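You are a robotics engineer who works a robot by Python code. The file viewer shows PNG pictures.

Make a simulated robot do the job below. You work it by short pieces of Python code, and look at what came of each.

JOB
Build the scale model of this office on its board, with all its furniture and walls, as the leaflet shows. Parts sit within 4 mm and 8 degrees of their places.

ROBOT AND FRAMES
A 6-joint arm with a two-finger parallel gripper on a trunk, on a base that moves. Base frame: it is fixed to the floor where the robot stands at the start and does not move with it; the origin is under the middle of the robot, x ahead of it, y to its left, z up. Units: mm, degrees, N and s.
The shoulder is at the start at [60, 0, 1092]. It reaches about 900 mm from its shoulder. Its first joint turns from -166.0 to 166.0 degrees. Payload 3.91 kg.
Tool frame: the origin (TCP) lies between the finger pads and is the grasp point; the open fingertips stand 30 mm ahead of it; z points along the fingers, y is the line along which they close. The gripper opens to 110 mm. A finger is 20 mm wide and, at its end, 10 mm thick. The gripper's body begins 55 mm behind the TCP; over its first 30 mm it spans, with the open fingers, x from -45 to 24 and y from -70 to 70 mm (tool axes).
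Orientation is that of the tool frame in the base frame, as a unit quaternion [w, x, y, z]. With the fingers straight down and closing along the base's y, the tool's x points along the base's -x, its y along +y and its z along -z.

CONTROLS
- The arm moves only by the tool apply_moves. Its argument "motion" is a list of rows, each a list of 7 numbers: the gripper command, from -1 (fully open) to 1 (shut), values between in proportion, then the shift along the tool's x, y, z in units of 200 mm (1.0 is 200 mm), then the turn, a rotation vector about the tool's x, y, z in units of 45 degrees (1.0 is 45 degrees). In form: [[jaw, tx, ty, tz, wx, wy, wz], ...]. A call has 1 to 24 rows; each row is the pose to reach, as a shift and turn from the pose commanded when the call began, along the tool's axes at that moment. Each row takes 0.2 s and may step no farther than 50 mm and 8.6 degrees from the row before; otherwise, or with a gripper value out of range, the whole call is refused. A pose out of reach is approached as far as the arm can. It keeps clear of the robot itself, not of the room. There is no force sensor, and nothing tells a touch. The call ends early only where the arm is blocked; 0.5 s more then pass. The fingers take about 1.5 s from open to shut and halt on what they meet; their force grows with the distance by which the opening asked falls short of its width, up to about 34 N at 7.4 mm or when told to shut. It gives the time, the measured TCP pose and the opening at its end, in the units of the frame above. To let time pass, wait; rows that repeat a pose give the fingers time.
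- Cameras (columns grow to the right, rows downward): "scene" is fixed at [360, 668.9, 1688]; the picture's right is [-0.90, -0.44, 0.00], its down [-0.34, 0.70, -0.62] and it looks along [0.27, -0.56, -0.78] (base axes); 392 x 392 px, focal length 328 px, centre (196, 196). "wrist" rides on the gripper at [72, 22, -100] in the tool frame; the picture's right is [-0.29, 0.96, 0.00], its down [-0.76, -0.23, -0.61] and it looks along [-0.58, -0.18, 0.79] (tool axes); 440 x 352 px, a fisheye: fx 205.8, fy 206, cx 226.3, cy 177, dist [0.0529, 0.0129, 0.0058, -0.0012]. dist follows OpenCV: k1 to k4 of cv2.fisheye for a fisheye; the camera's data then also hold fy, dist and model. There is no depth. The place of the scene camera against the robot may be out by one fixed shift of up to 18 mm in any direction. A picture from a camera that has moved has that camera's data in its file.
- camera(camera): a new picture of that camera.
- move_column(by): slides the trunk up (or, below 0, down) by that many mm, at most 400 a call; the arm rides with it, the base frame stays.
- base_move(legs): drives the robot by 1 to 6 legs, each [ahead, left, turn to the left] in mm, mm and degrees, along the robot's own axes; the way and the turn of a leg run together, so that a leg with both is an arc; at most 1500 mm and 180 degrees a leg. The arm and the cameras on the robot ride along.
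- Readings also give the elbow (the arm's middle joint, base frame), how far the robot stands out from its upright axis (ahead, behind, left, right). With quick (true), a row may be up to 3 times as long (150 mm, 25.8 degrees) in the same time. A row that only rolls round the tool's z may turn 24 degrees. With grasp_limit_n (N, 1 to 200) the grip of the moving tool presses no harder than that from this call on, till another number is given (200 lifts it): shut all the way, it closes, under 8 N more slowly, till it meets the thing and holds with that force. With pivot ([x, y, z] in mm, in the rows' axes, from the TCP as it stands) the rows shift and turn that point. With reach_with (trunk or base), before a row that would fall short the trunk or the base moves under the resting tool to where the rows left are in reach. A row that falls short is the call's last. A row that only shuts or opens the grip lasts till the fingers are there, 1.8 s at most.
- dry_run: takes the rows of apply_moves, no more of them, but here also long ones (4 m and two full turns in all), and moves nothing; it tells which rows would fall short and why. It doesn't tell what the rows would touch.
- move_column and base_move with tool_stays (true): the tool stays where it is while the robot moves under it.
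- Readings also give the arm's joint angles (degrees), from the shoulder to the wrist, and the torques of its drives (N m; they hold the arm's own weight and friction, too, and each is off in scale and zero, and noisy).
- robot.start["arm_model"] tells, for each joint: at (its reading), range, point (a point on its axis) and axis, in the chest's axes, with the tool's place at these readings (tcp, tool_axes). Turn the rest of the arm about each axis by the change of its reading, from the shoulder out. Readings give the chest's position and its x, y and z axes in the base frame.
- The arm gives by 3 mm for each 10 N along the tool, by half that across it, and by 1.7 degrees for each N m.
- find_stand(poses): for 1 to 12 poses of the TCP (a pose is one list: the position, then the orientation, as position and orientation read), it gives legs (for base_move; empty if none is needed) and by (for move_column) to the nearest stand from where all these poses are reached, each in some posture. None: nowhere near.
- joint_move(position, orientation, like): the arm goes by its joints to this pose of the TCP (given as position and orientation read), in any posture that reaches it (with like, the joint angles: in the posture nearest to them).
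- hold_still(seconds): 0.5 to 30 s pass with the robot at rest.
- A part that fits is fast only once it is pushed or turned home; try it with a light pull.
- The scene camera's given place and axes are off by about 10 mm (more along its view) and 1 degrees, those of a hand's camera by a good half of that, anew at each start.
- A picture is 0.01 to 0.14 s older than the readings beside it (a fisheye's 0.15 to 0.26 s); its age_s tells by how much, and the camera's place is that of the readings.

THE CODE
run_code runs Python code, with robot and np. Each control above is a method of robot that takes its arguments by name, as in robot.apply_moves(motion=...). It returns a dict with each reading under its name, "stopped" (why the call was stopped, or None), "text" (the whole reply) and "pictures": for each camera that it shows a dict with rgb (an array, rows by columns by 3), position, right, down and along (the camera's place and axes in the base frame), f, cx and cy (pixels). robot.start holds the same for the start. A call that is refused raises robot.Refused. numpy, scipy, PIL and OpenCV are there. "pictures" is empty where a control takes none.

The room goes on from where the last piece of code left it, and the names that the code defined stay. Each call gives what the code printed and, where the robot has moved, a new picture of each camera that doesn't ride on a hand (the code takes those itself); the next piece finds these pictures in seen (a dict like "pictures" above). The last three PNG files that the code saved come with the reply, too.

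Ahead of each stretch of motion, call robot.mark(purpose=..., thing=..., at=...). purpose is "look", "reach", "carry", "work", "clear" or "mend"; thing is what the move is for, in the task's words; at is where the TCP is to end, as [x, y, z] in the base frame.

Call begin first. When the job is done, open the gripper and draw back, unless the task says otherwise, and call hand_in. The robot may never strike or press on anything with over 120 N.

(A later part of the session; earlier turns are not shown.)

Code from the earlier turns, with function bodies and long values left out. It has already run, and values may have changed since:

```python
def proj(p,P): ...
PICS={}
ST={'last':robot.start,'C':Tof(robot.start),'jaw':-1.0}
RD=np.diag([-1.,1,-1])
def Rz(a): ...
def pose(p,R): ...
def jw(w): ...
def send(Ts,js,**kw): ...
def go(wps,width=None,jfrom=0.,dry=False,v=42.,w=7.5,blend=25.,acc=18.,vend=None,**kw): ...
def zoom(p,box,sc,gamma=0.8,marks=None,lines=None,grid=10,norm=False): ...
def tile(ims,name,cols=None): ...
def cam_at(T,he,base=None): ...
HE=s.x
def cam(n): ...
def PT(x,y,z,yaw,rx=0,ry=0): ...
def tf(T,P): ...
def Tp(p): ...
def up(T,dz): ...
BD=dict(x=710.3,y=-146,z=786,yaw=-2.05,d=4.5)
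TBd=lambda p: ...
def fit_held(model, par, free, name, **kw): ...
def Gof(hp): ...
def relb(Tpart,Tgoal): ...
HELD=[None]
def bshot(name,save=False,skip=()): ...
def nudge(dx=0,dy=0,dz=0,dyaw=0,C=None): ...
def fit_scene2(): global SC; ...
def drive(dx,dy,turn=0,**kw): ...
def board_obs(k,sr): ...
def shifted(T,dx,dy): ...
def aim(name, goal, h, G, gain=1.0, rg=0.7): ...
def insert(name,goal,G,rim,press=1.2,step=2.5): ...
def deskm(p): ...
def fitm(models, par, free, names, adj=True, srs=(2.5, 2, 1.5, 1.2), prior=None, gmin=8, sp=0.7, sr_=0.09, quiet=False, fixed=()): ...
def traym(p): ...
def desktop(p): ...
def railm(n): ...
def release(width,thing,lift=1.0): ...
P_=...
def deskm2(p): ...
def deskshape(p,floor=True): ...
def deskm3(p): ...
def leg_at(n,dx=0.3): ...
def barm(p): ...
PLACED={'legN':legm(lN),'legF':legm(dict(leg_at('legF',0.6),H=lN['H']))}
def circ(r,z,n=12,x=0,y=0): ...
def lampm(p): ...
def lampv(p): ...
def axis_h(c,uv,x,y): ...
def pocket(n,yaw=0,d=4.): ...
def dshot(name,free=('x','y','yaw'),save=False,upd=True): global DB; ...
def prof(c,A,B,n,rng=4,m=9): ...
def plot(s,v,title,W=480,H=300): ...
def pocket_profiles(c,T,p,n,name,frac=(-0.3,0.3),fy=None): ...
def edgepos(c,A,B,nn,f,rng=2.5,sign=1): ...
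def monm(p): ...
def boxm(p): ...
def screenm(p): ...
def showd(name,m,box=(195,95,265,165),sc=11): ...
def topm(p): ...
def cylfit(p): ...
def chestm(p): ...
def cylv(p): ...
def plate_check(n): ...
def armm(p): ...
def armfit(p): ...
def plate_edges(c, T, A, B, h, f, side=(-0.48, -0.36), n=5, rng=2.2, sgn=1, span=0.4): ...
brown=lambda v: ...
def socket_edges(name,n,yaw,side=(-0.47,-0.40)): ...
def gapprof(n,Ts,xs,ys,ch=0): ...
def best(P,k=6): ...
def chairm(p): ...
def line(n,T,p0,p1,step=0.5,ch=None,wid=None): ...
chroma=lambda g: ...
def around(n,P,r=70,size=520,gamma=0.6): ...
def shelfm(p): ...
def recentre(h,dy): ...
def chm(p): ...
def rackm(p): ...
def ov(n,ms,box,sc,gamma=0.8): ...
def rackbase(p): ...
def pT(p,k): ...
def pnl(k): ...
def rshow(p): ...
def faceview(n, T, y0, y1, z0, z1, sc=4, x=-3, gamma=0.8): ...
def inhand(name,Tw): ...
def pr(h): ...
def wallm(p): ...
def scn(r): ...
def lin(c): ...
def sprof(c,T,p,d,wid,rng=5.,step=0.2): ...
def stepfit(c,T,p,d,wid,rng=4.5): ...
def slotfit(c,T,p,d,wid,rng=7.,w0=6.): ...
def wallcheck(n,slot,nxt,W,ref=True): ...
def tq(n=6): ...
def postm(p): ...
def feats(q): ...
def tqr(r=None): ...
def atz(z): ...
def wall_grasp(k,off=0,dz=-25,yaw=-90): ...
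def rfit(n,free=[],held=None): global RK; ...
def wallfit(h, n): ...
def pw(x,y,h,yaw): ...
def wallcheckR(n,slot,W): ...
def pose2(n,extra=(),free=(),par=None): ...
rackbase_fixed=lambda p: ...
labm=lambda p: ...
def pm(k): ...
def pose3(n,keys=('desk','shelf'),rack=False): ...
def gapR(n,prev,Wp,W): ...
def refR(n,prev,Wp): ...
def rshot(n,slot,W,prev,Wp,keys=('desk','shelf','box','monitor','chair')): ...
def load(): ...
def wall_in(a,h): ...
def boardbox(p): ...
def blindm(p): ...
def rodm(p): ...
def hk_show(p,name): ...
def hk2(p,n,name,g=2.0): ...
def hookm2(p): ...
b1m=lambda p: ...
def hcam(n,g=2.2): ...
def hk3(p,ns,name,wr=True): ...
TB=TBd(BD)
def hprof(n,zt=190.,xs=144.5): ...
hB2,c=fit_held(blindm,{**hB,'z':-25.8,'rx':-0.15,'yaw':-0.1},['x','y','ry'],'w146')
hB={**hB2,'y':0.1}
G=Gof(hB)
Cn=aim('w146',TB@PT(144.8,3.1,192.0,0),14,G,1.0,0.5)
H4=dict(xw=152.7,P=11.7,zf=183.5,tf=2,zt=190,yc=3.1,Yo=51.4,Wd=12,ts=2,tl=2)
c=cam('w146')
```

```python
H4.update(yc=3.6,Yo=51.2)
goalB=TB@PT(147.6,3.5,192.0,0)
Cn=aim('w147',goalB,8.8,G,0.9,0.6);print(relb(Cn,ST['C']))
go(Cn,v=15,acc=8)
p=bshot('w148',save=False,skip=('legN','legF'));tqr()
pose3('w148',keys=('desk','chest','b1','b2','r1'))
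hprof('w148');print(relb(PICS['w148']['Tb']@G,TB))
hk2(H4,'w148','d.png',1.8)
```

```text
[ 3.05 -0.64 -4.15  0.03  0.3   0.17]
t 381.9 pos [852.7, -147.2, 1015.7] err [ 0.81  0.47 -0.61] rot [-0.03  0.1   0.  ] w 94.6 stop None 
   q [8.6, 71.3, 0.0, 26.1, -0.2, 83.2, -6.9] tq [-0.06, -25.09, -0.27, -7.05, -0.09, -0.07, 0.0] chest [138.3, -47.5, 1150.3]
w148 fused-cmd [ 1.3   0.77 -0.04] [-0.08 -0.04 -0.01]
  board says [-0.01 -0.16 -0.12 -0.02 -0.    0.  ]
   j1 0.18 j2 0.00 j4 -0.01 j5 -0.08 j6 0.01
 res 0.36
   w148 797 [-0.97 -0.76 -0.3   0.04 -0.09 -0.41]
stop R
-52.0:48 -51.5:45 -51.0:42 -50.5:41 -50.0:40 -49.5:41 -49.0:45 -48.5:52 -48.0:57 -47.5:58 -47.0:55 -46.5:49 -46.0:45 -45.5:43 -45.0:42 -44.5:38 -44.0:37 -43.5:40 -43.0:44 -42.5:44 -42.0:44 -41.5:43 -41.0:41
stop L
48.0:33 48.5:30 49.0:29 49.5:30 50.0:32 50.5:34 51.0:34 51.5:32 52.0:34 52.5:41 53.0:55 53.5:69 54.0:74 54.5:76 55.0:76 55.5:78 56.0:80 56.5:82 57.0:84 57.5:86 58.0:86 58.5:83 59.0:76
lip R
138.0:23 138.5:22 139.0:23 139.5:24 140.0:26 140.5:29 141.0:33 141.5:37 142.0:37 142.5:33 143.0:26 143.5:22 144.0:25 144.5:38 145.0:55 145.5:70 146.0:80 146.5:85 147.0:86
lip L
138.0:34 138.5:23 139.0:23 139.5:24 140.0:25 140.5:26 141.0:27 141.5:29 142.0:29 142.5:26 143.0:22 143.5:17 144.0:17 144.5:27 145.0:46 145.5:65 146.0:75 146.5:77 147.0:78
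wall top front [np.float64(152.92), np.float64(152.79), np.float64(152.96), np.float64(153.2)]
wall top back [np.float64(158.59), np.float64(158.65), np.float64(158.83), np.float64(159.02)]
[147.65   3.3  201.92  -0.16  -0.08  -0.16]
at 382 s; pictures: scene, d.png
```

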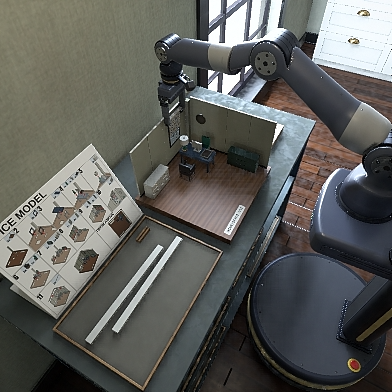

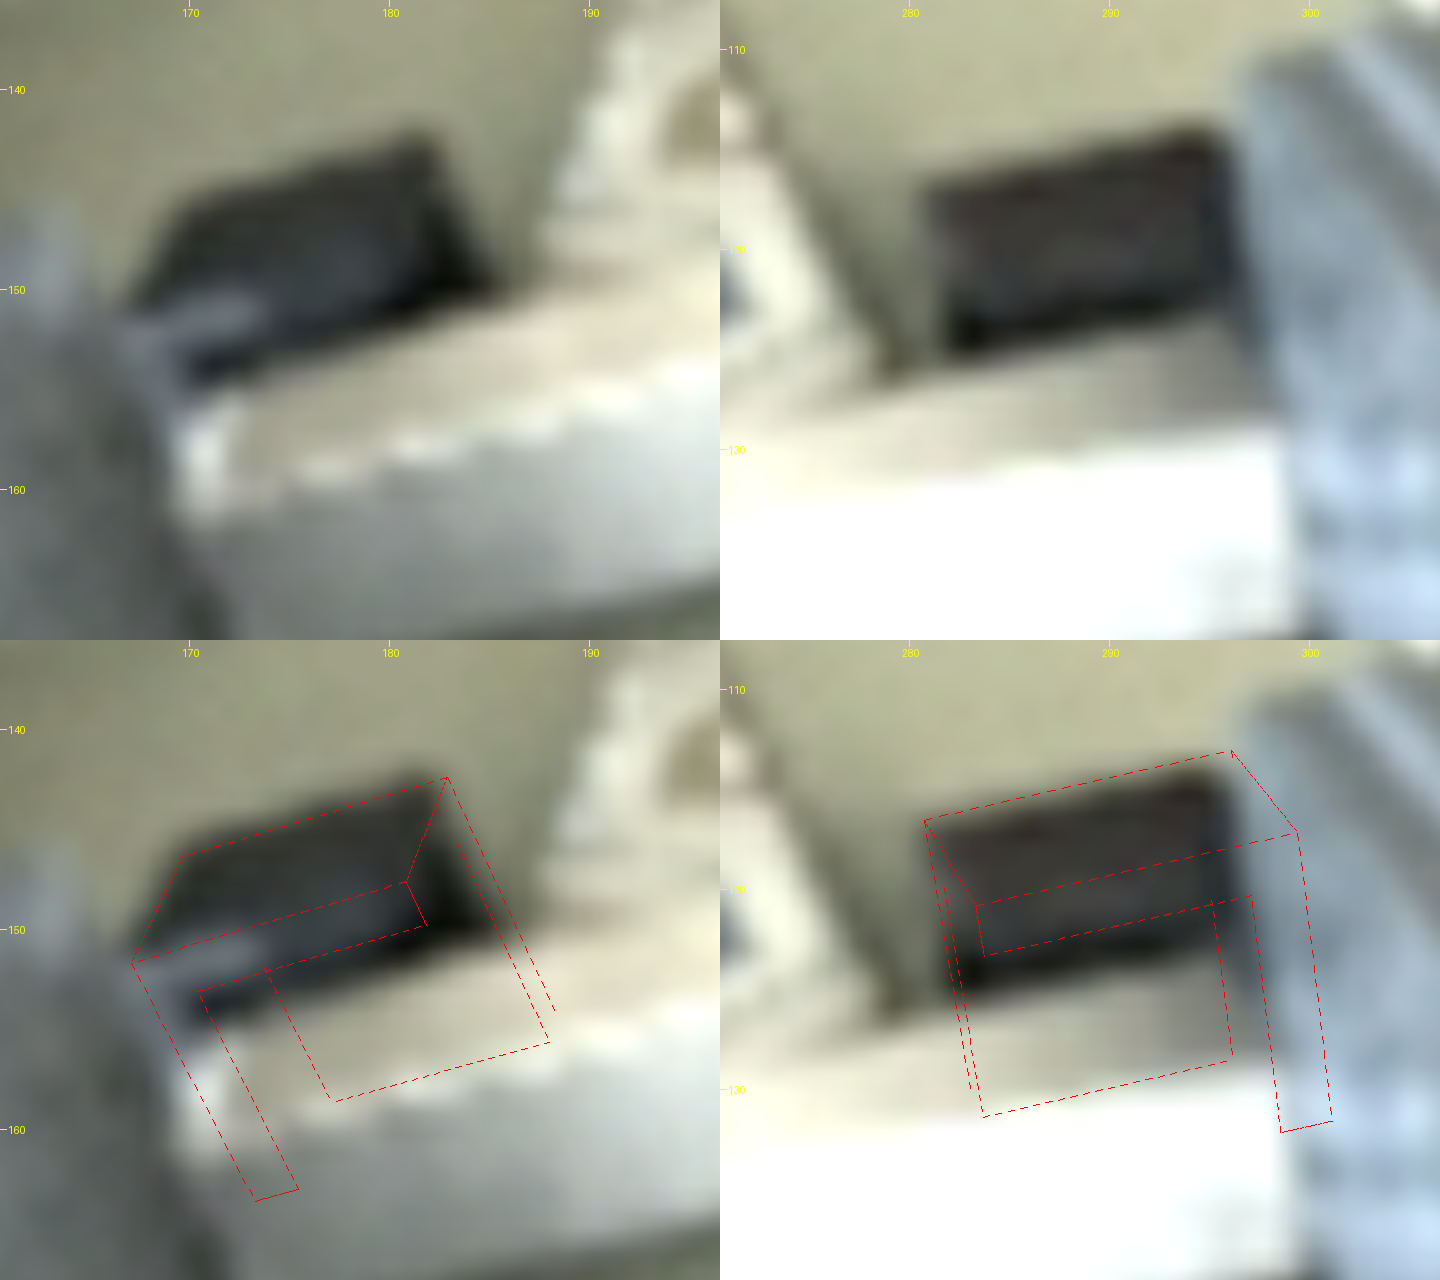

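```python
go(nudge(0.2,0,-6.8),v=8,acc=5)
p=bshot('w149',save=False,skip=('legN','legF'));tqr()
pose3('w149',keys=('desk','chest','b1','b2','r1'))
hprof('w149');print(relb(PICS['w149']['Tb']@G,TB))
h_,c=fit_held(blindm,hB,['x','y','ry'],'w149');pr(h_)
hk2(H4,'w149','c.png',1.8)
```

```text
t 383.2 pos [851.8, -149.1, 1011.8] err [-0.29 -1.43  2.29] rot [-0.15 -0.12  0.  ] w 94.6 stop None 
   q [8.8, 71.6, 0.0, 26.5, 0.0, 82.4, -7.1] tq [0.74, -22.41, -0.27, -5.83, -0.23, -0.14, -0.07] chest [138.0, -47.4, 1150.4]
w149 fused-cmd [0.07 0.02 2.11] [-0.08 -0.11 -0.01]
  board says [-0. -0. -0. -0. -0.  0.]
   j1 0.71 j2 2.94 j4 1.28 j5 -0.27 j6 -0.08
 res 0.35
   w149 796 [-0.12 -0.76 -0.67  0.11 -0.11 -0.38]
stop R
-52.0:46 -51.5:43 -51.0:43 -50.5:43 -50.0:43 -49.5:41 -49.0:39 -48.5:38 -48.0:37 -47.5:38 -47.0:42 -46.5:53 -46.0:65 -45.5:74 -45.0:72 -44.5:64 -44.0:58 -43.5:54 -43.0:52 -42.5:53 -42.0:54 -41.5:56 -41.0:56
stop L
48.0:44 48.5:40 49.0:34 49.5:30 50.0:30 50.5:40 51.0:58 51.5:79 52.0:90 52.5:89 53.0:86 53.5:85 54.0:87 54.5:87 55.0:88 55.5:88 56.0:90 56.5:93 57.0:92 57.5:88 58.0:80 58.5:72 59.0:67
lip R
138.0:22 138.5:22 139.0:22 139.5:23 140.0:23 140.5:23 141.0:24 141.5:25 142.0:29 142.5:36 143.0:45 143.5:52 144.0:56 144.5:57 145.0:57 145.5:59 146.0:63 146.5:69 147.0:73
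lip L
138.0:31 138.5:27 139.0:28 139.5:29 140.0:29 140.5:29 141.0:29 141.5:29 142.0:30 142.5:30 143.0:32 143.5:38 144.0:44 144.5:47 145.0:48 145.5:47 146.0:50 146.5:62 147.0:82
wall top front [np.float64(152.99), np.float64(152.9), np.float64(153.0), np.float64(153.19)]
wall top back [np.float64(158.56), np.float64(158.59), np.float64(158.79), np.float64(158.98)]
[147.54   2.57 196.91  -0.09  -0.18  -0.14]
x=5.80(0.07) y=0.02(0.26) ry=-0.60(0.17) n [317] res 0.20632768955079825
{'x': 5.8, 'y': 0.02, 'z': -25.8, 'yaw': -0.1, 'rx': -0.15, 'ry': -0.6}
at 384 s; pictures: scene, c.png
```

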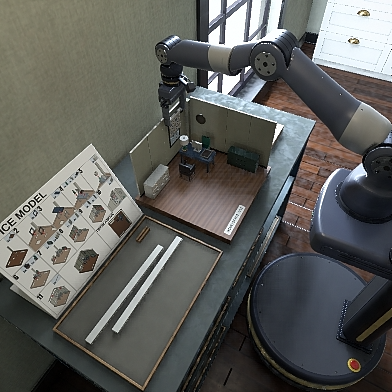

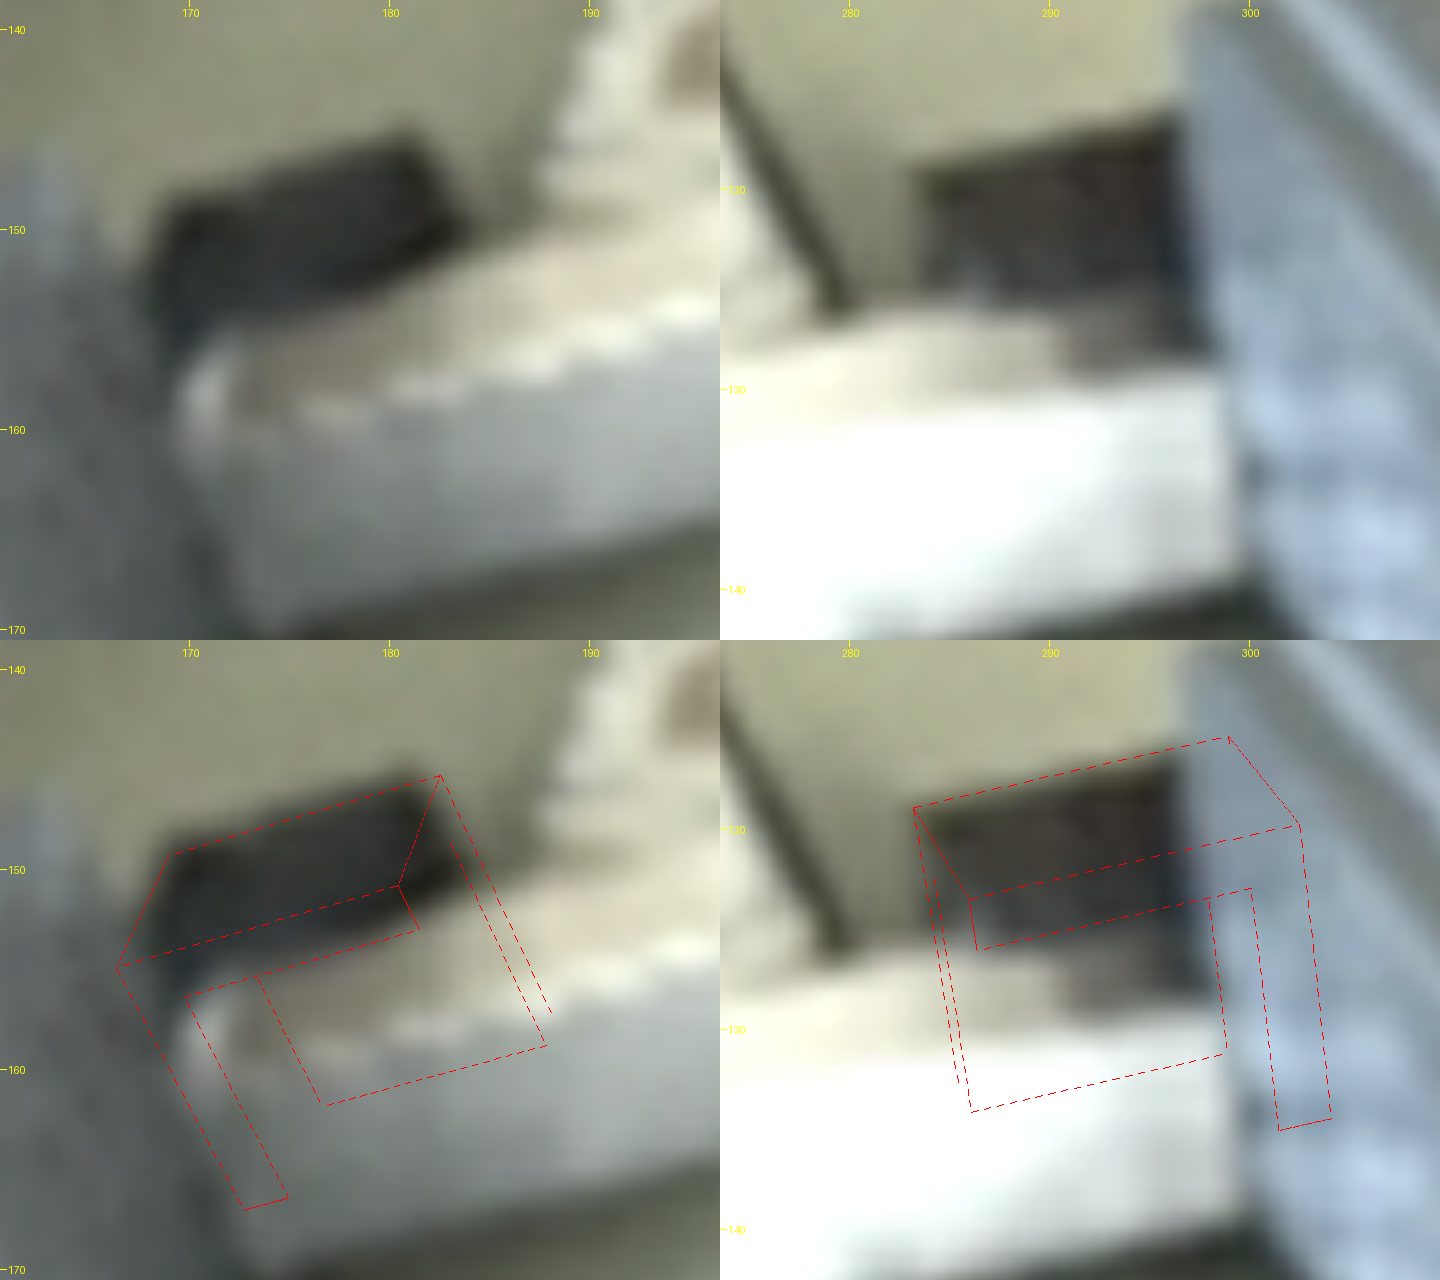

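```python
Th=Tp(hB)
ims=[]
for n in('w145','w148','w149'):
    c=cam_at(pose([0,0,0],RD),HE,PICS[n]);c['rgb']=np.clip(c['rgb'].astype(float)*1.6,0,255).astype(np.uint8)
    ims.append(faceview(c,Th,-56,56,-24,8,sc=14,x=-4.14))
tile(ims,'d.png',1)
for y in(-44,-40,-30,30,41,44):
  for n in('w148','w149'):
    c=cam_at(pose([0,0,0],RD),HE,PICS[n]);print(y,n,end=' ');line(c,Th,[-4.14,y,-18],[-4.14,y,0],1.0,wid=[0,1,0])
```

```text
-44 w148 -18.0:30 -17.0:31 -16.0:31 -15.0:31 -14.0:29 -13.0:25 -12.0:21 -11.0:24 -10.0:36 -9.0:52 -8.0:66 -7.0:76 -6.0:81 -5.0:83 -4.0:83 -3.0:83 -2.0:85 -1.0:89 0.0:87
-44 w149 -18.0:25 -17.0:25 -16.0:24 -15.0:23 -14.0:23 -13.0:23 -12.0:23 -11.0:24 -10.0:27 -9.0:32 -8.0:39 -7.0:47 -6.0:53 -5.0:54 -4.0:53 -3.0:53 -2.0:54 -1.0:59 0.0:61
-40 w148 -18.0:19 -17.0:16 -16.0:15 -15.0:14 -14.0:12 -13.0:10 -12.0:8 -11.0:14 -10.0:31 -9.0:54 -8.0:73 -7.0:82 -6.0:86 -5.0:87 -4.0:87 -3.0:89 -2.0:94 -1.0:101 0.0:102
-40 w149 -18.0:37 -17.0:28 -16.0:24 -15.0:21 -14.0:20 -13.0:18 -12.0:16 -11.0:15 -10.0:20 -9.0:31 -8.0:44 -7.0:54 -6.0:60 -5.0:62 -4.0:62 -3.0:62 -2.0:64 -1.0:70 0.0:77
-30 w148 -18.0:98 -17.0:106 -16.0:112 -15.0:114 -14.0:112 -13.0:113 -12.0:114 -11.0:112 -10.0:107 -9.0:105 -8.0:108 -7.0:114 -6.0:119 -5.0:120 -4.0:118 -3.0:118 -2.0:123 -1.0:133 0.0:135
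-30 w149 -18.0:94 -17.0:102 -16.0:108 -15.0:110 -14.0:109 -13.0:110 -12.0:111 -11.0:109 -10.0:103 -9.0:99 -8.0:101 -7.0:108 -6.0:114 -5.0:115 -4.0:114 -3.0:115 -2.0:120 -1.0:128 0.0:127
30 w148 -18.0:78 -17.0:97 -16.0:115 -15.0:123 -14.0:119 -13.0:114 -12.0:114 -11.0:118 -10.0:124 -9.0:128 -8.0:132 -7.0:137 -6.0:140 -5.0:141 -4.0:142 -3.0:143 -2.0:149 -1.0:162 0.0:177
30 w149 -18.0:75 -17.0:94 -16.0:112 -15.0:120 -14.0:116 -13.0:111 -12.0:110 -11.0:115 -10.0:123 -9.0:129 -8.0:136 -7.0:143 -6.0:146 -5.0:146 -4.0:144 -3.0:143 -2.0:148 -1.0:158 0.0:168
41 w148 -18.0:30 -17.0:29 -16.0:28 -15.0:27 -14.0:24 -13.0:19 -12.0:14 -11.0:18 -10.0:34 -9.0:59 -8.0:80 -7.0:93 -6.0:95 -5.0:94 -4.0:93 -3.0:94 -2.0:99 -1.0:114 0.0:132
41 w149 -18.0:40 -17.0:39 -16.0:39 -15.0:37 -14.0:35 -13.0:34 -12.0:35 -11.0:39 -10.0:44 -9.0:51 -8.0:59 -7.0:74 -6.0:90 -5.0:96 -4.0:94 -3.0:91 -2.0:93 -1.0:103 0.0:120
44 w148 -18.0:29 -17.0:31 -16.0:31 -15.0:29 -14.0:25 -13.0:20 -12.0:14 -11.0:16 -10.0:28 -9.0:49 -8.0:69 -7.0:78 -6.0:78 -5.0:77 -4.0:76 -3.0:76 -2.0:80 -1.0:93 0.0:112
44 w149 -18.0:28 -17.0:29 -16.0:29 -15.0:29 -14.0:28 -13.0:29 -12.0:30 -11.0:30 -10.0:31 -9.0:30 -8.0:32 -7.0:40 -6.0:50 -5.0:54 -4.0:53 -3.0:51 -2.0:54 -1.0:66 0.0:89
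at 384 s; pictures: d.png
```

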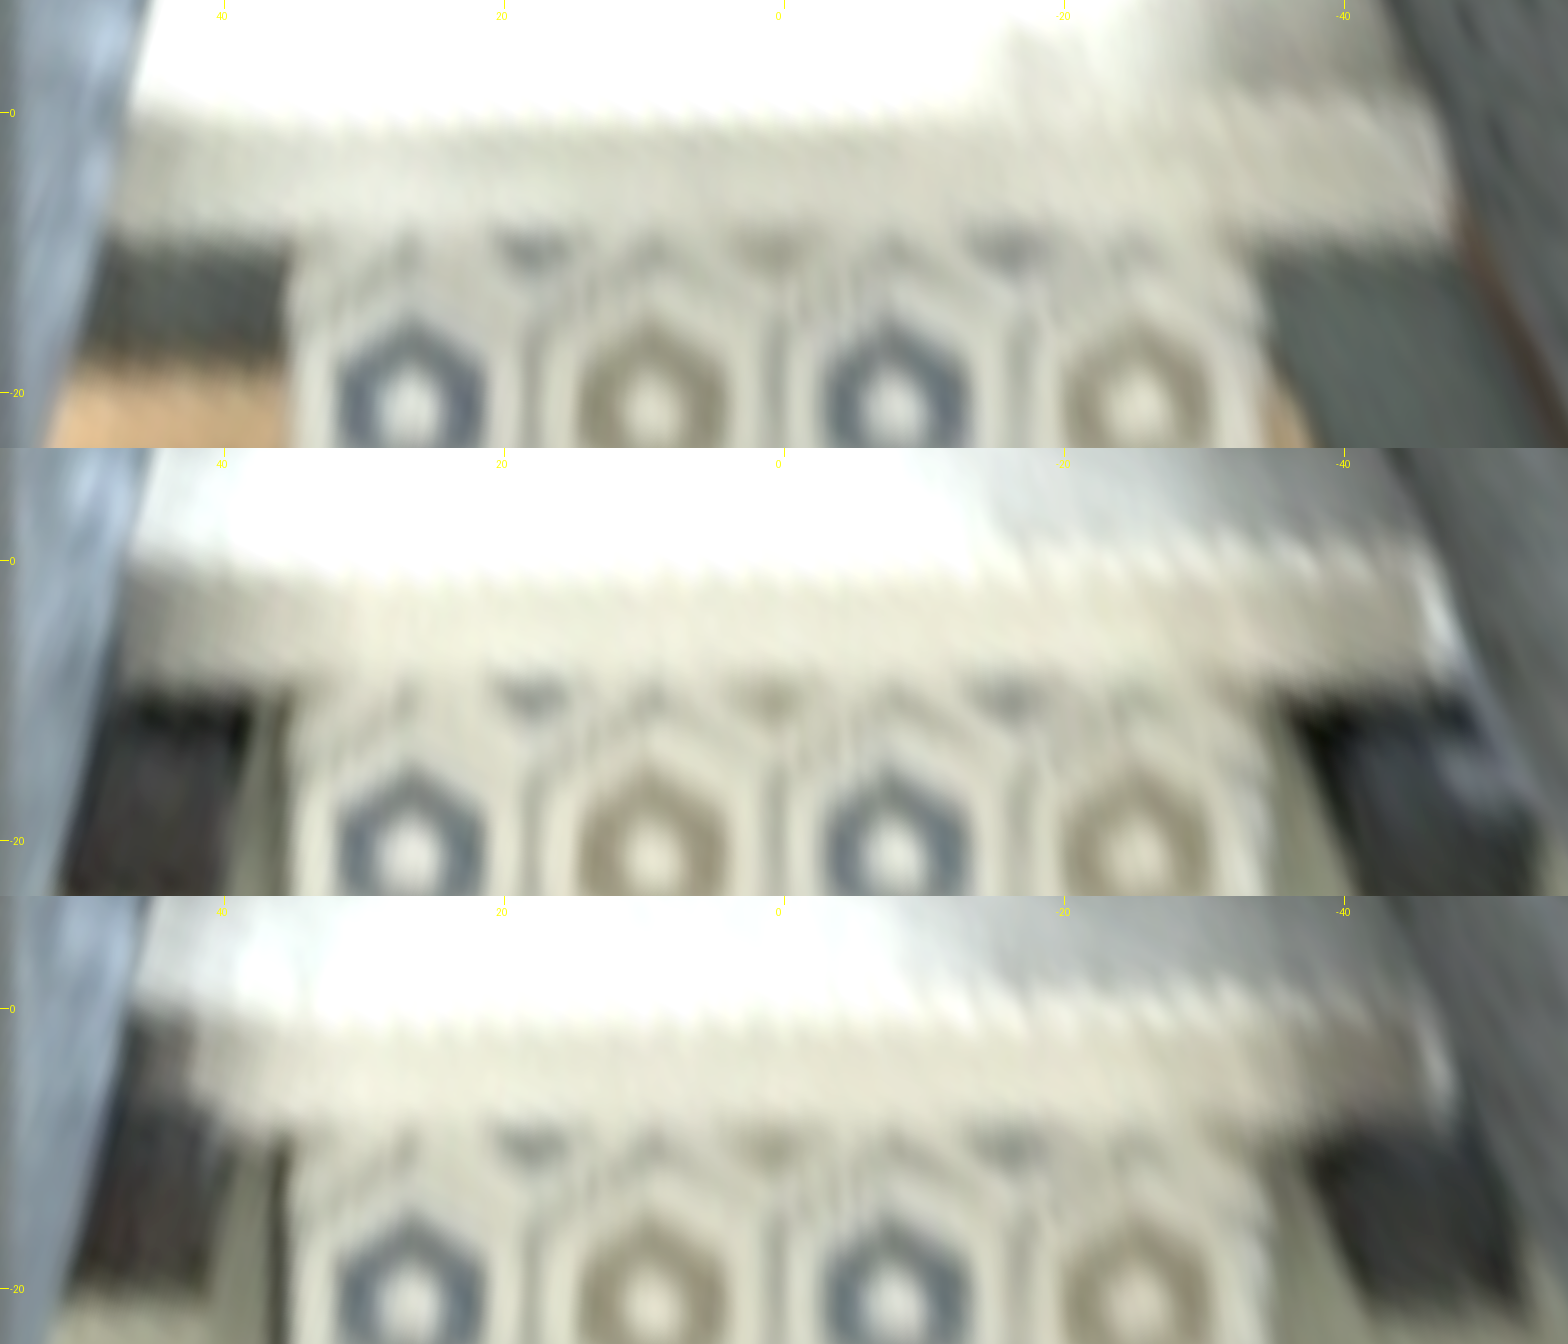

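```python
C=ST['C'];robot.mark(purpose='clear',thing='blind',at=list((C[:3,3]+[-40,0,30]).round()))
send([up(C,2.2)],[jw(104)])
HELD[0]=None
go([nudge(-1.5,0,6),nudge(-42,0,24)],v=25,acc=10,blend=6)
p=bshot('w150',save=True,skip=('legN','legF'));tqr()
pose3('w150',keys=('desk','chest','b1','b2','r1'))
bp=dict(hB);Tg=TB@PT(147.8,3.2,193,0);bp.update(x=Tg[0,3],y=Tg[1,3],z=Tg[2,3],yaw=-1.96,rx=0,ry=0)
bp2=fitm([blindm],bp,['x','y','z','yaw','rx','ry'],['w150'],adj=False);print(relb(Tp(bp2),TB))
tile([ov('w150',[blindm(bp2),hookm2(H4)],(170,110,320,210),9),zoom(cam('w150'),(170,110,320,210),9)],'c.png',1)
```

```text
t 384.5 pos [851.9, -146.9, 1011.6] err [-0.19  0.77 -0.11] rot [-0.15 -0.12  0.  ] w 104.6 stop None 
   q [8.8, 71.3, 0.0, 27.0, -0.1, 82.2, -7.1] tq [0.5, -24.06, -0.26, -7.55, -0.12, 0.09, -0.08] chest [138.3, -47.5, 1150.3]
t 385.6 pos [809.6, -146.9, 1037.1] err [-0.52 -0.67  1.39] rot [-0.15 -0.12  0.  ] w 104.6 stop None 
   q [9.3, 60.8, 0.0, 43.5, -0.1, 76.1, -7.6] tq [-0.23, -22.09, -0.18, -7.22, -0.09, 0.07, -0.01] chest [138.0, -47.5, 1150.3]
w150 fused-cmd [ 0.44 -0.71  0.87] [-0.09 -0.05  0.  ]
  board says [ 0.    0.11  0.08  0.01  0.   -0.  ]
   j1 0.32 j2 0.72 j4 -0.23 j5 -0.05 j6 0.05
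 res 0.29
   w150 685 [ 0.08  0.24 -0.68  0.01  0.01 -0.01]
x=856.44(0.40) y=-147.40(0.29) z=984.55(0.56) yaw=-2.01(0.30) rx=-0.37(0.34) ry=-1.08(0.23) res 0.14
   w150 198 
[146.11   3.61 196.35  -0.37  -1.08  -0.04]
at 386 s; pictures: scene, w150.png, c.png
```

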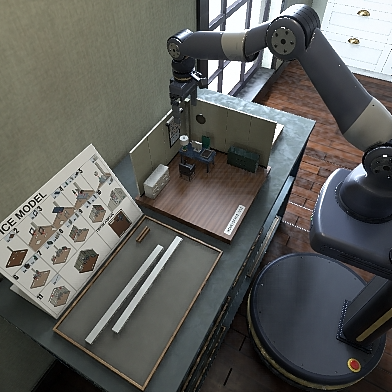

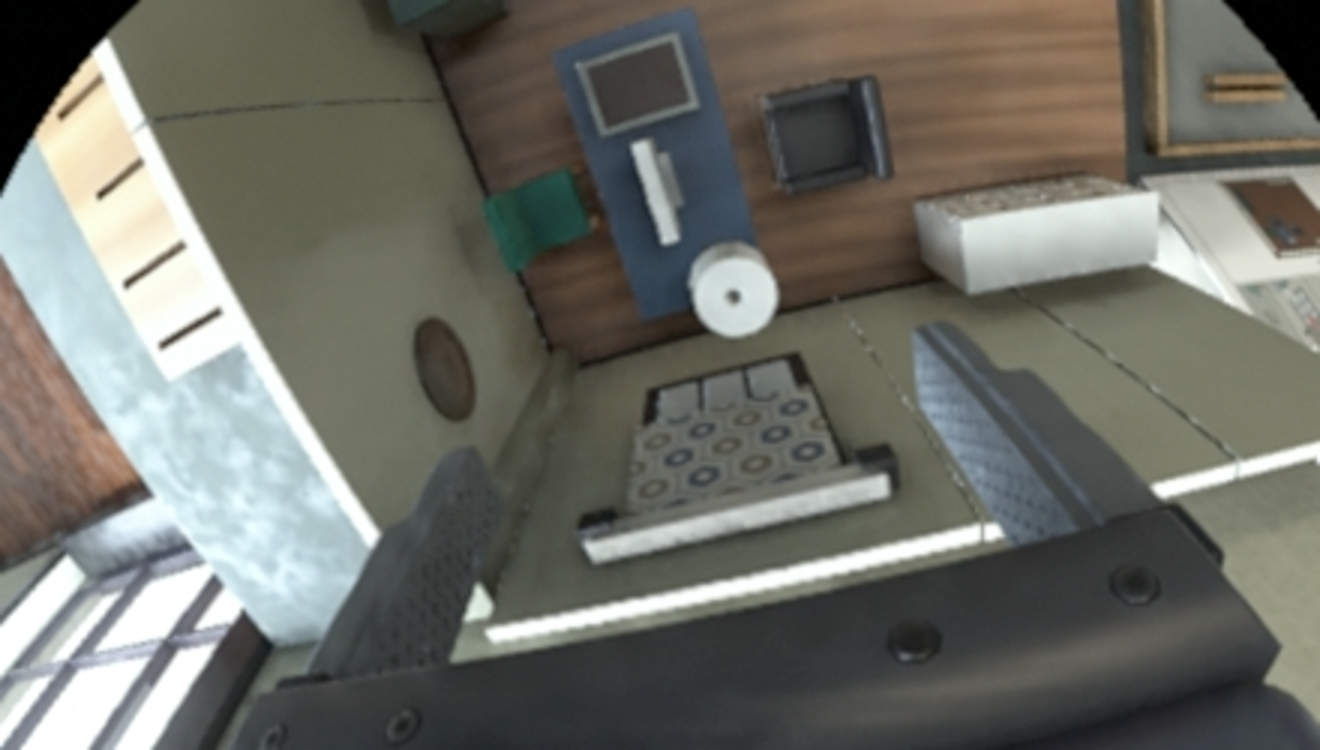

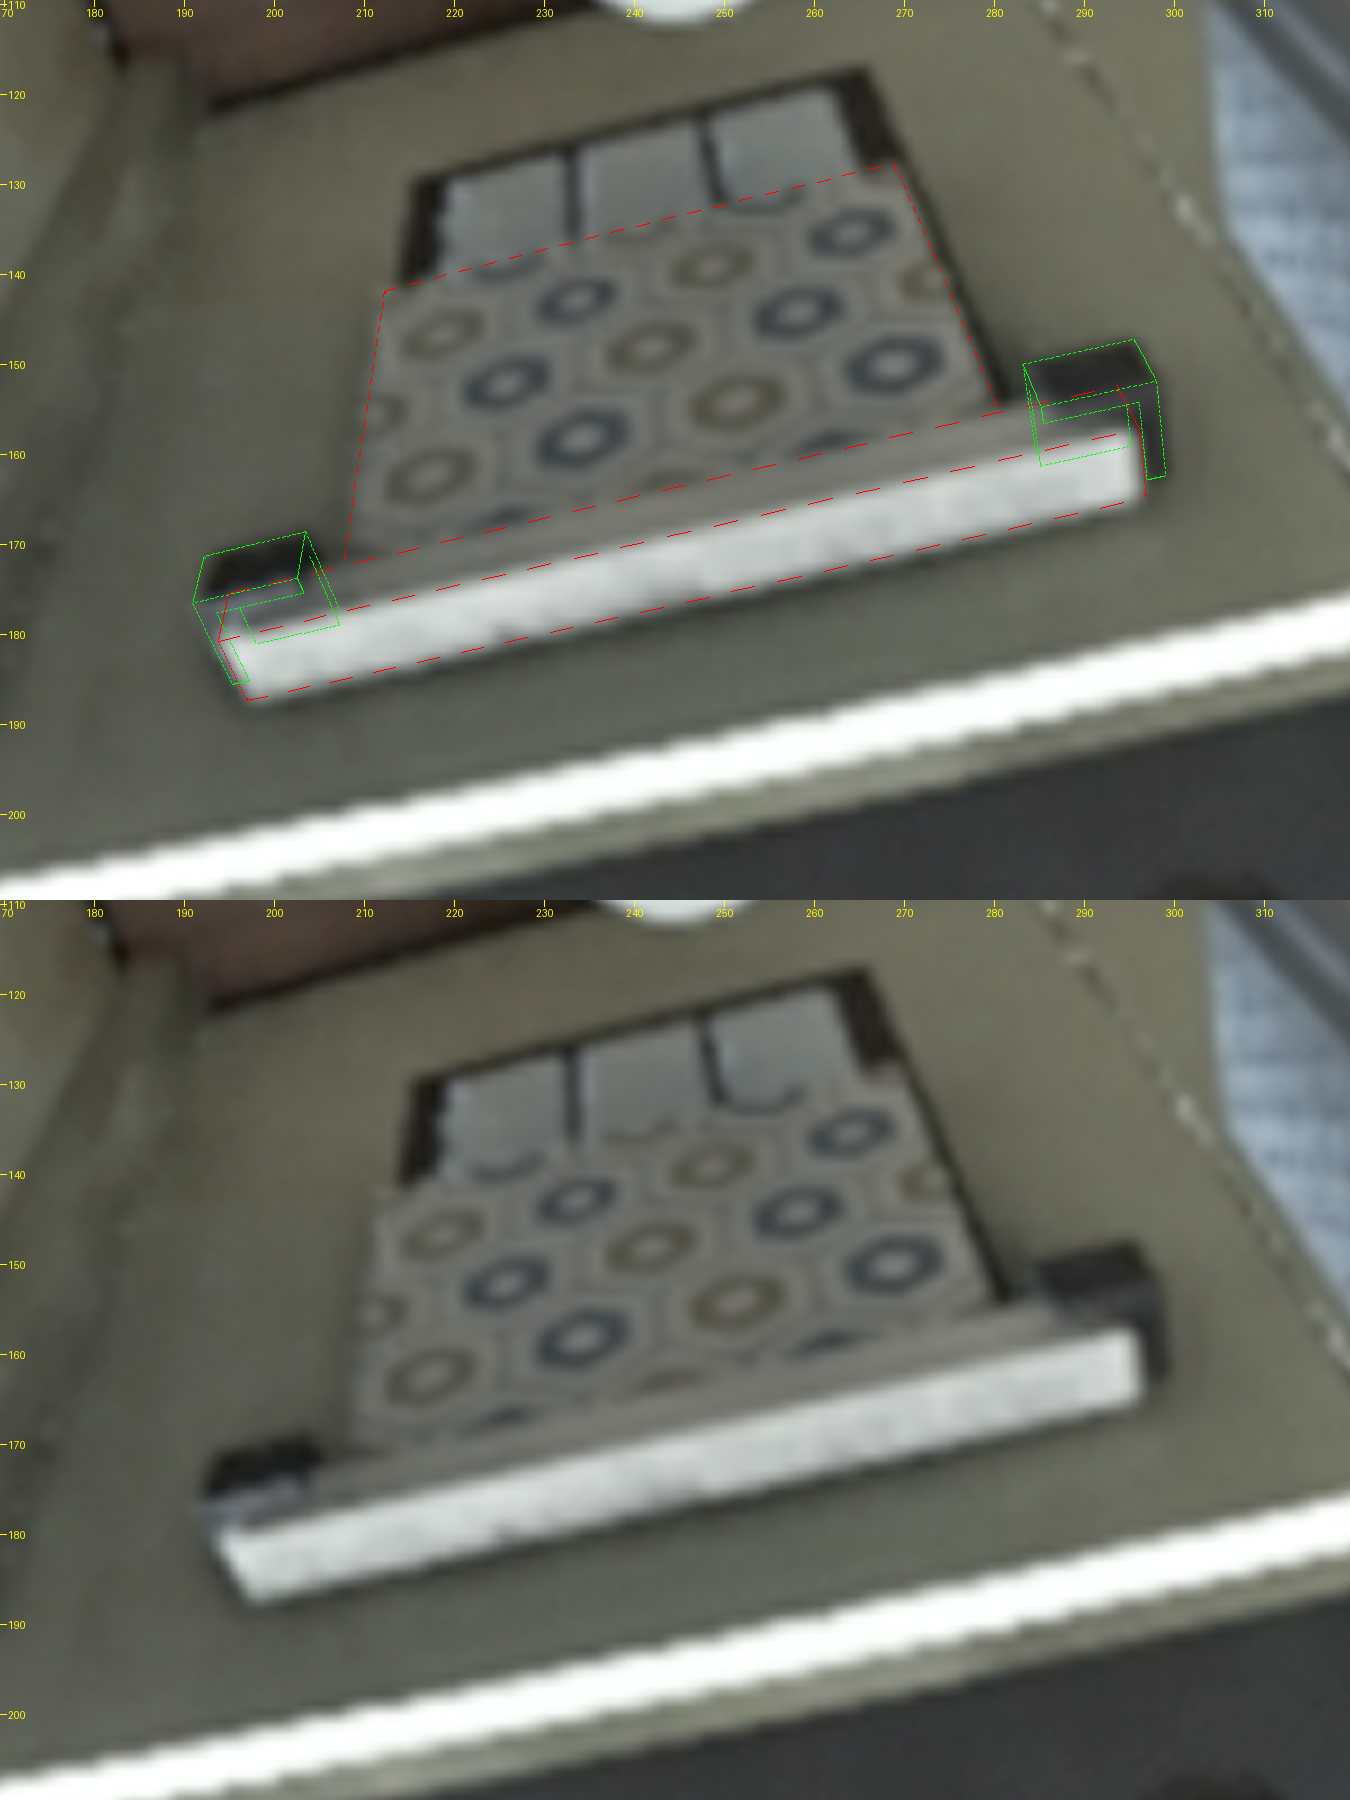

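```python
def blb(p): 
    T=TB@Tp(p);return T,blindm(p)[1]
q=dict(hB);q.update(x=147.8,y=3.3,z=194,yaw=0,rx=0,ry=0)
q2=fitm([blb],q,['y','z','rx','ry'],['w150'],adj=False)
c=hcam('w150',1.8)
tile([faceview(c,TB,-55,62,172,208,sc=13,x=141.0),faceview(hcam('w146',1.8),TB,-55,62,172,208,sc=13,x=141.0)],'d.png',1)
for k in('r1','r2'):
    T=PT(P_[k+'x'],P_[k+'y'],P_['rz'],P_[k+'yaw'])
    for s in(-1,1):
        e=tf(T,np.array([[0,s*169,-8.]]))[0];print(k,s,e.round(),best(e,30)[:30:1] if False else [(b[0],b[1],b[3]) for b in best(e,60) if (np.array(b[3])-e)[1]*s>25][:6])
```

```text
y=3.62(0.20) z=194.04(0.18) rx=-0.10(0.24) ry=-0.58(0.20) res 0.19
   w150 159 
r1 -1 [672. 180. 774.] [(324, 'w90', [821.0, -41.0, 958.0]), (329, 'w88', [820.0, -43.0, 965.0]), (329, 'w89', [821.0, -42.0, 965.0]), (336, 'w2', [637.0, -40.0, 1025.0]), (337, 'w87', [820.0, -41.0, 979.0]), (378, 'w120', [891.0, 122.0, 1076.0])]
r1 1 [686. 518. 774.] [(202, 'w72', [604.0, 586.0, 946.0]), (204, 'w71', [603.0, 587.0, 946.0]), (249, 'w70', [605.0, 587.0, 998.0])]
r2 -1 [709. 235. 774.] [(170, 'w45', [635.0, 187.0, 918.0]), (170, 'w46', [635.0, 187.0, 919.0]), (198, 'w44', [691.0, 201.0, 968.0]), (362, 'w87', [820.0, -41.0, 979.0]), (370, 'w120', [891.0, 122.0, 1076.0]), (382, 'w119', [889.0, 120.0, 1091.0])]
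r2 1 [733. 572. 774.] []
at 386 s; pictures: d.png
```

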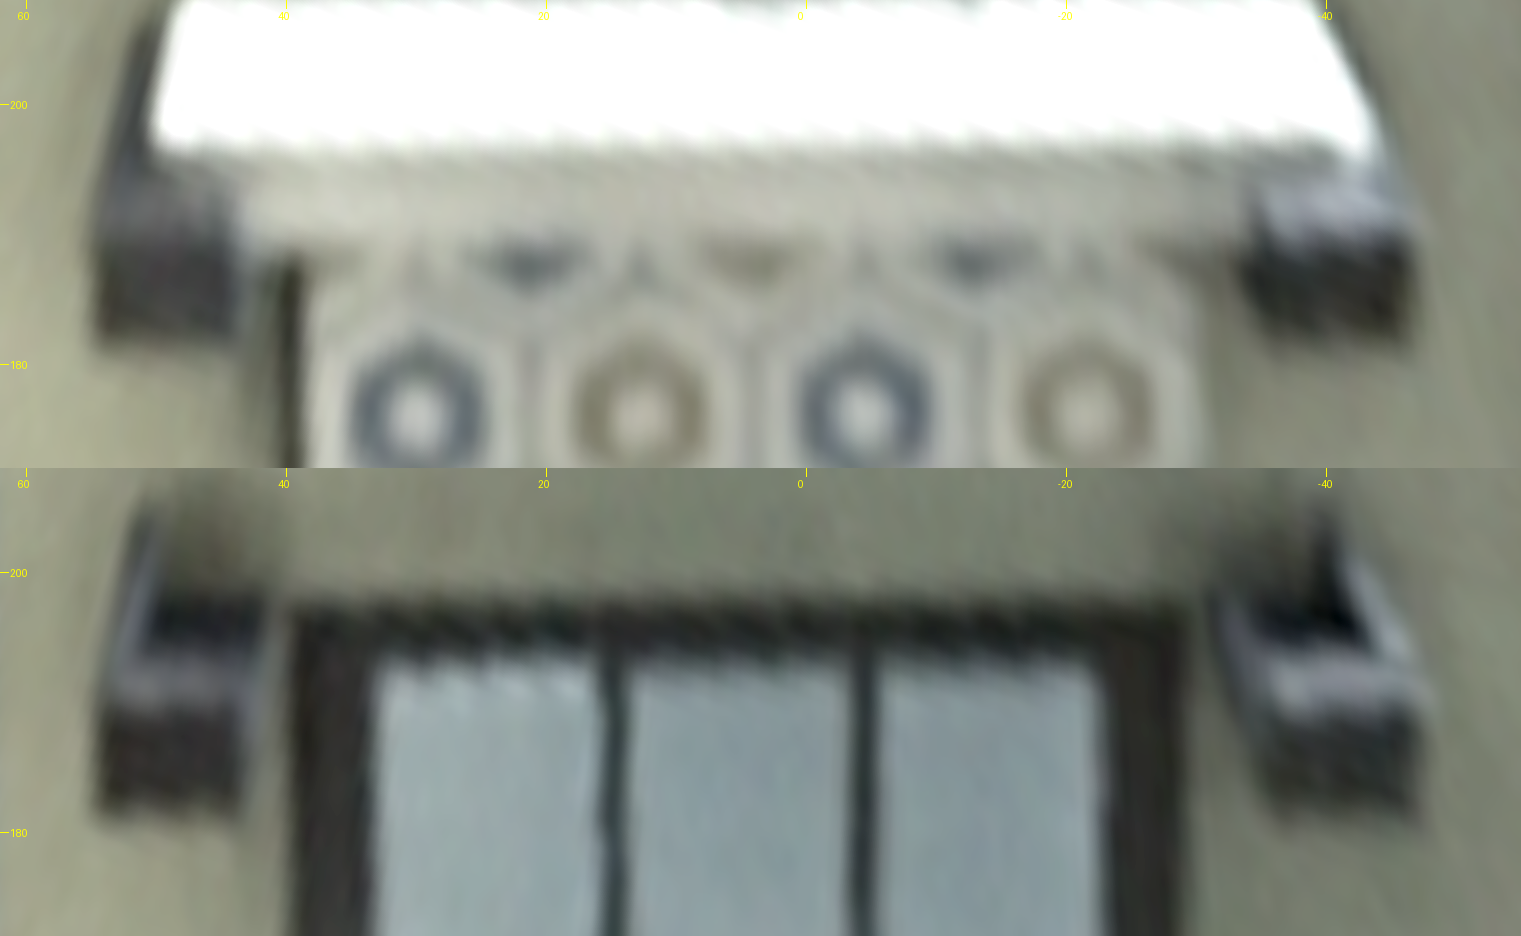

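```python
T1=PT(P_['r1x'],P_['r1y'],P_['rz'],P_['r1yaw']);T2=PT(P_['r2x'],P_['r2y'],P_['rz'],P_['r2yaw'])
e2=tf(T2,np.array([[0,-169,-8.]]))[0];e1=tf(T1,np.array([[0,169,-8.]]))[0];e0=tf(T1,np.array([[0,-169,-8.]]))[0]
tile([around('w45',e2,28,500,0.8),around('w44',e2,28,500,0.8),around('w72',e1,28,500,0.8),around('w70',e1,28,500,0.8),around('w90',e0,28,500,0.8),around('w2',e0,28,500,0.8)],'c.png',3)
for n in PICS:
    if not n.startswith('w'): continue
    try:
        c=cam(n)
        for nm,e in(('e2',e2),('e1',e1),('e0',e0)):
            d=c['position']-e;uv=proj(c,e[None])[0]
            if np.linalg.norm(d)<260 and 0<uv[0]<440 and 0<uv[1]<260 and d[1]*(1 if nm=='e1' else -1)>10: print(n,nm,d.round(),uv.round())
    except Exception as ex: pass
```

```text
w44 e2 [-18. -34. 194.] [206.  75.]
w45 e2 [-74. -48. 145.] [131. 109.]
w46 e2 [-74. -48. 145.] [131. 109.]
w50 e2 [-178.  -61.  138.] [148. 220.]
w51 e2 [-180.  -61.  125.] [143. 229.]
w63 e1 [ 36.  11. 221.] [212.   1.]
w70 e1 [-81.  69. 225.] [217. 130.]
w71 e1 [-83.  69. 173.] [213. 156.]
w72 e1 [-82.  68. 172.] [214. 154.]
at 386 s; pictures: c.png
```

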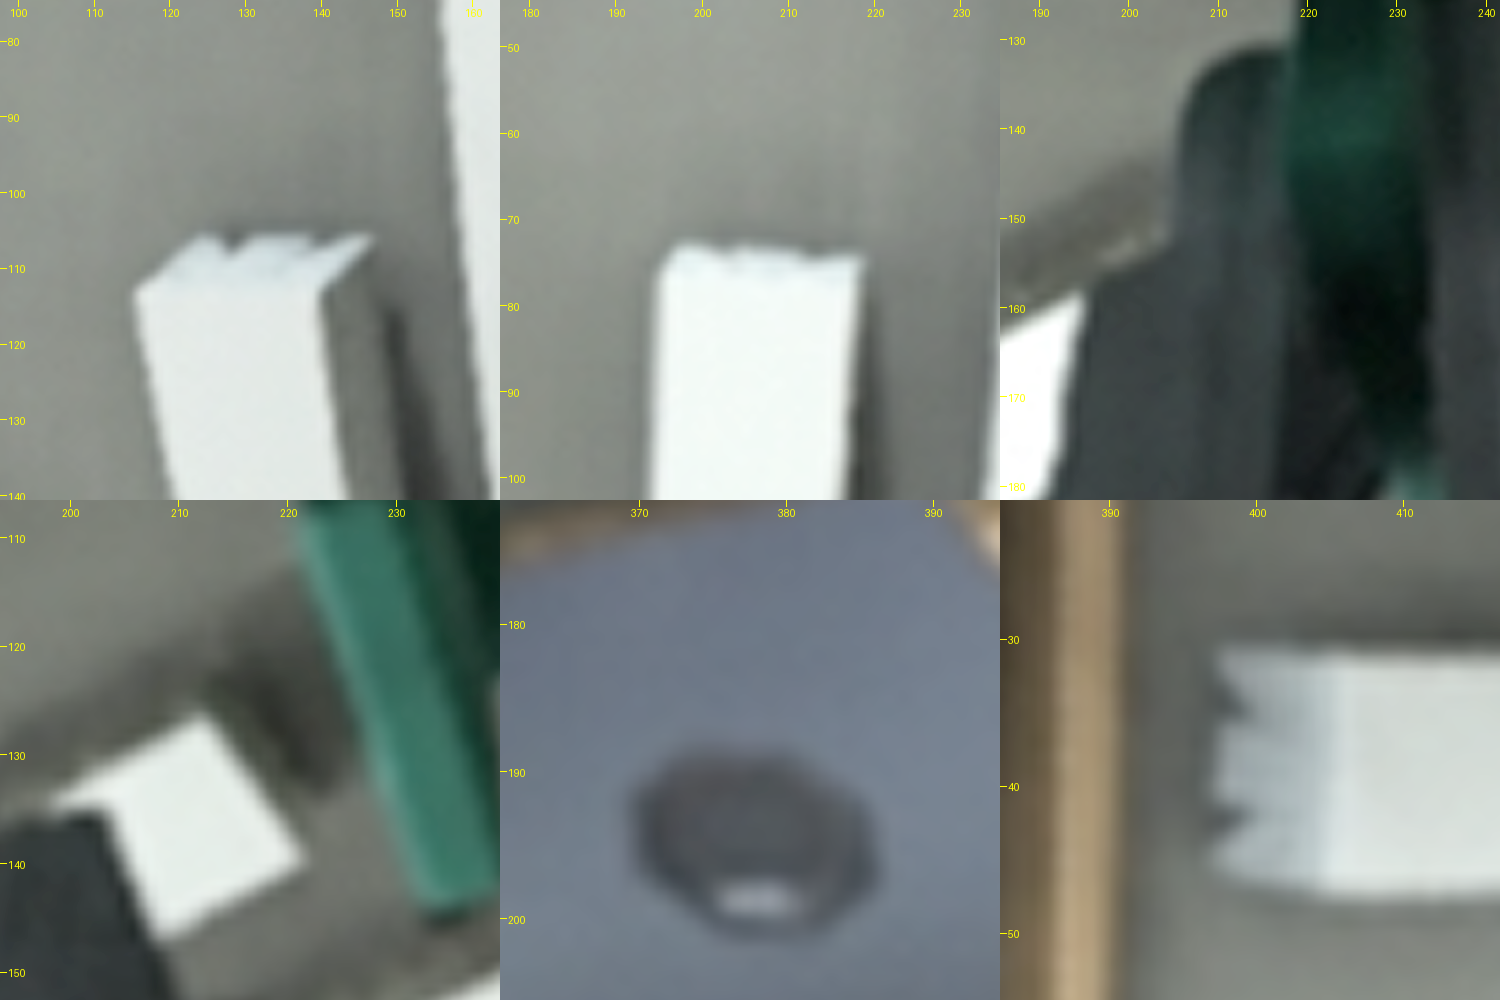

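```python
def endT(T,s): return T@pose([0,s*169,0],Rz(90 if s<0 else -90))
tile([faceview('w45',endT(T2,-1),-16,16,-24,6,sc=22,x=0),faceview('w46',endT(T2,-1),-16,16,-24,6,sc=22,x=0),faceview('w2',endT(T1,-1),-16,16,-24,6,sc=22,x=0),faceview('w3',endT(T2,-1),-16,16,-24,6,sc=22,x=0)],'d.png',2)
for n in('w1','w2','w3','w4','w5','w6','w7','w8'): print(n,cam(n)['position'].round())
print({k:round(v,2) for k,v in BD.items() if k[:2] in('b1','b2','b3','r1','r2','r3')})
for k in('b1','b2','b3','r1','r2','r3'): print(k,relb(PLACED[k][0],TB).round(2),PLACED[k][1])
```

```text
w1 [ 414. -106. 1230.]
w2 [ 637.  -40. 1025.]
w3 [ 761.  267. 1023.]
w4 [724. 306. 918.]
w5 [744. 496. 959.]
w6 [ 588.  479. 1023.]
w7 [545. 380. 988.]
w8 [542. 375. 925.]
{'r1_x': 63.49, 'r1_y': -96.56, 'r1_a': 140.51, 'r1_b': 5.57, 'r2_x': -57.92, 'r2_y': -96.59, 'r2_a': 76.7, 'r2_b': 5.9, 'r3_x': -147.64, 'r3_y': -96.59, 'r3_a': 76.92, 'r3_b': 5.91, 'b1_x': 155.65, 'b1_y': -3.9, 'b1_a': 5.26, 'b1_b': 140.73, 'b2_x': 155.62, 'b2_y': 117.56, 'b2_a': 5.64, 'b2_b': 76.72, 'b3_x': 155.62, 'b3_y': 207.16, 'b3_a': 5.72, 'b3_b': 76.92}
b1 [155.65  -3.9    0.     0.     0.   -90.  ] [(-76.4, 76.4, -2.9, 2.9, 0, 214.9)]
b2 [155.62 117.56   0.     0.     0.   -90.  ] [(-44.2, 44.2, -2.9, 2.9, 0, 214.9)]
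b3 [155.62 207.16   0.     0.     0.   -90.  ] [(-44.2, 44.2, -2.9, 2.9, 0, 214.9)]
r1 [ 63.49 -96.56   0.     0.     0.   180.  ] [(-76.4, 76.4, -2.9, 2.9, 0, 214.9)]
r2 [-57.92 -96.59   0.     0.     0.   180.  ] [(-44.2, 44.2, -2.9, 2.9, 0, 214.9)]
r3 [-147.64  -96.59    0.      0.      0.    180.  ] [(-44.3, 44.3, -2.9, 2.9, 0, 214.9)]
at 386 s; pictures: d.png
```

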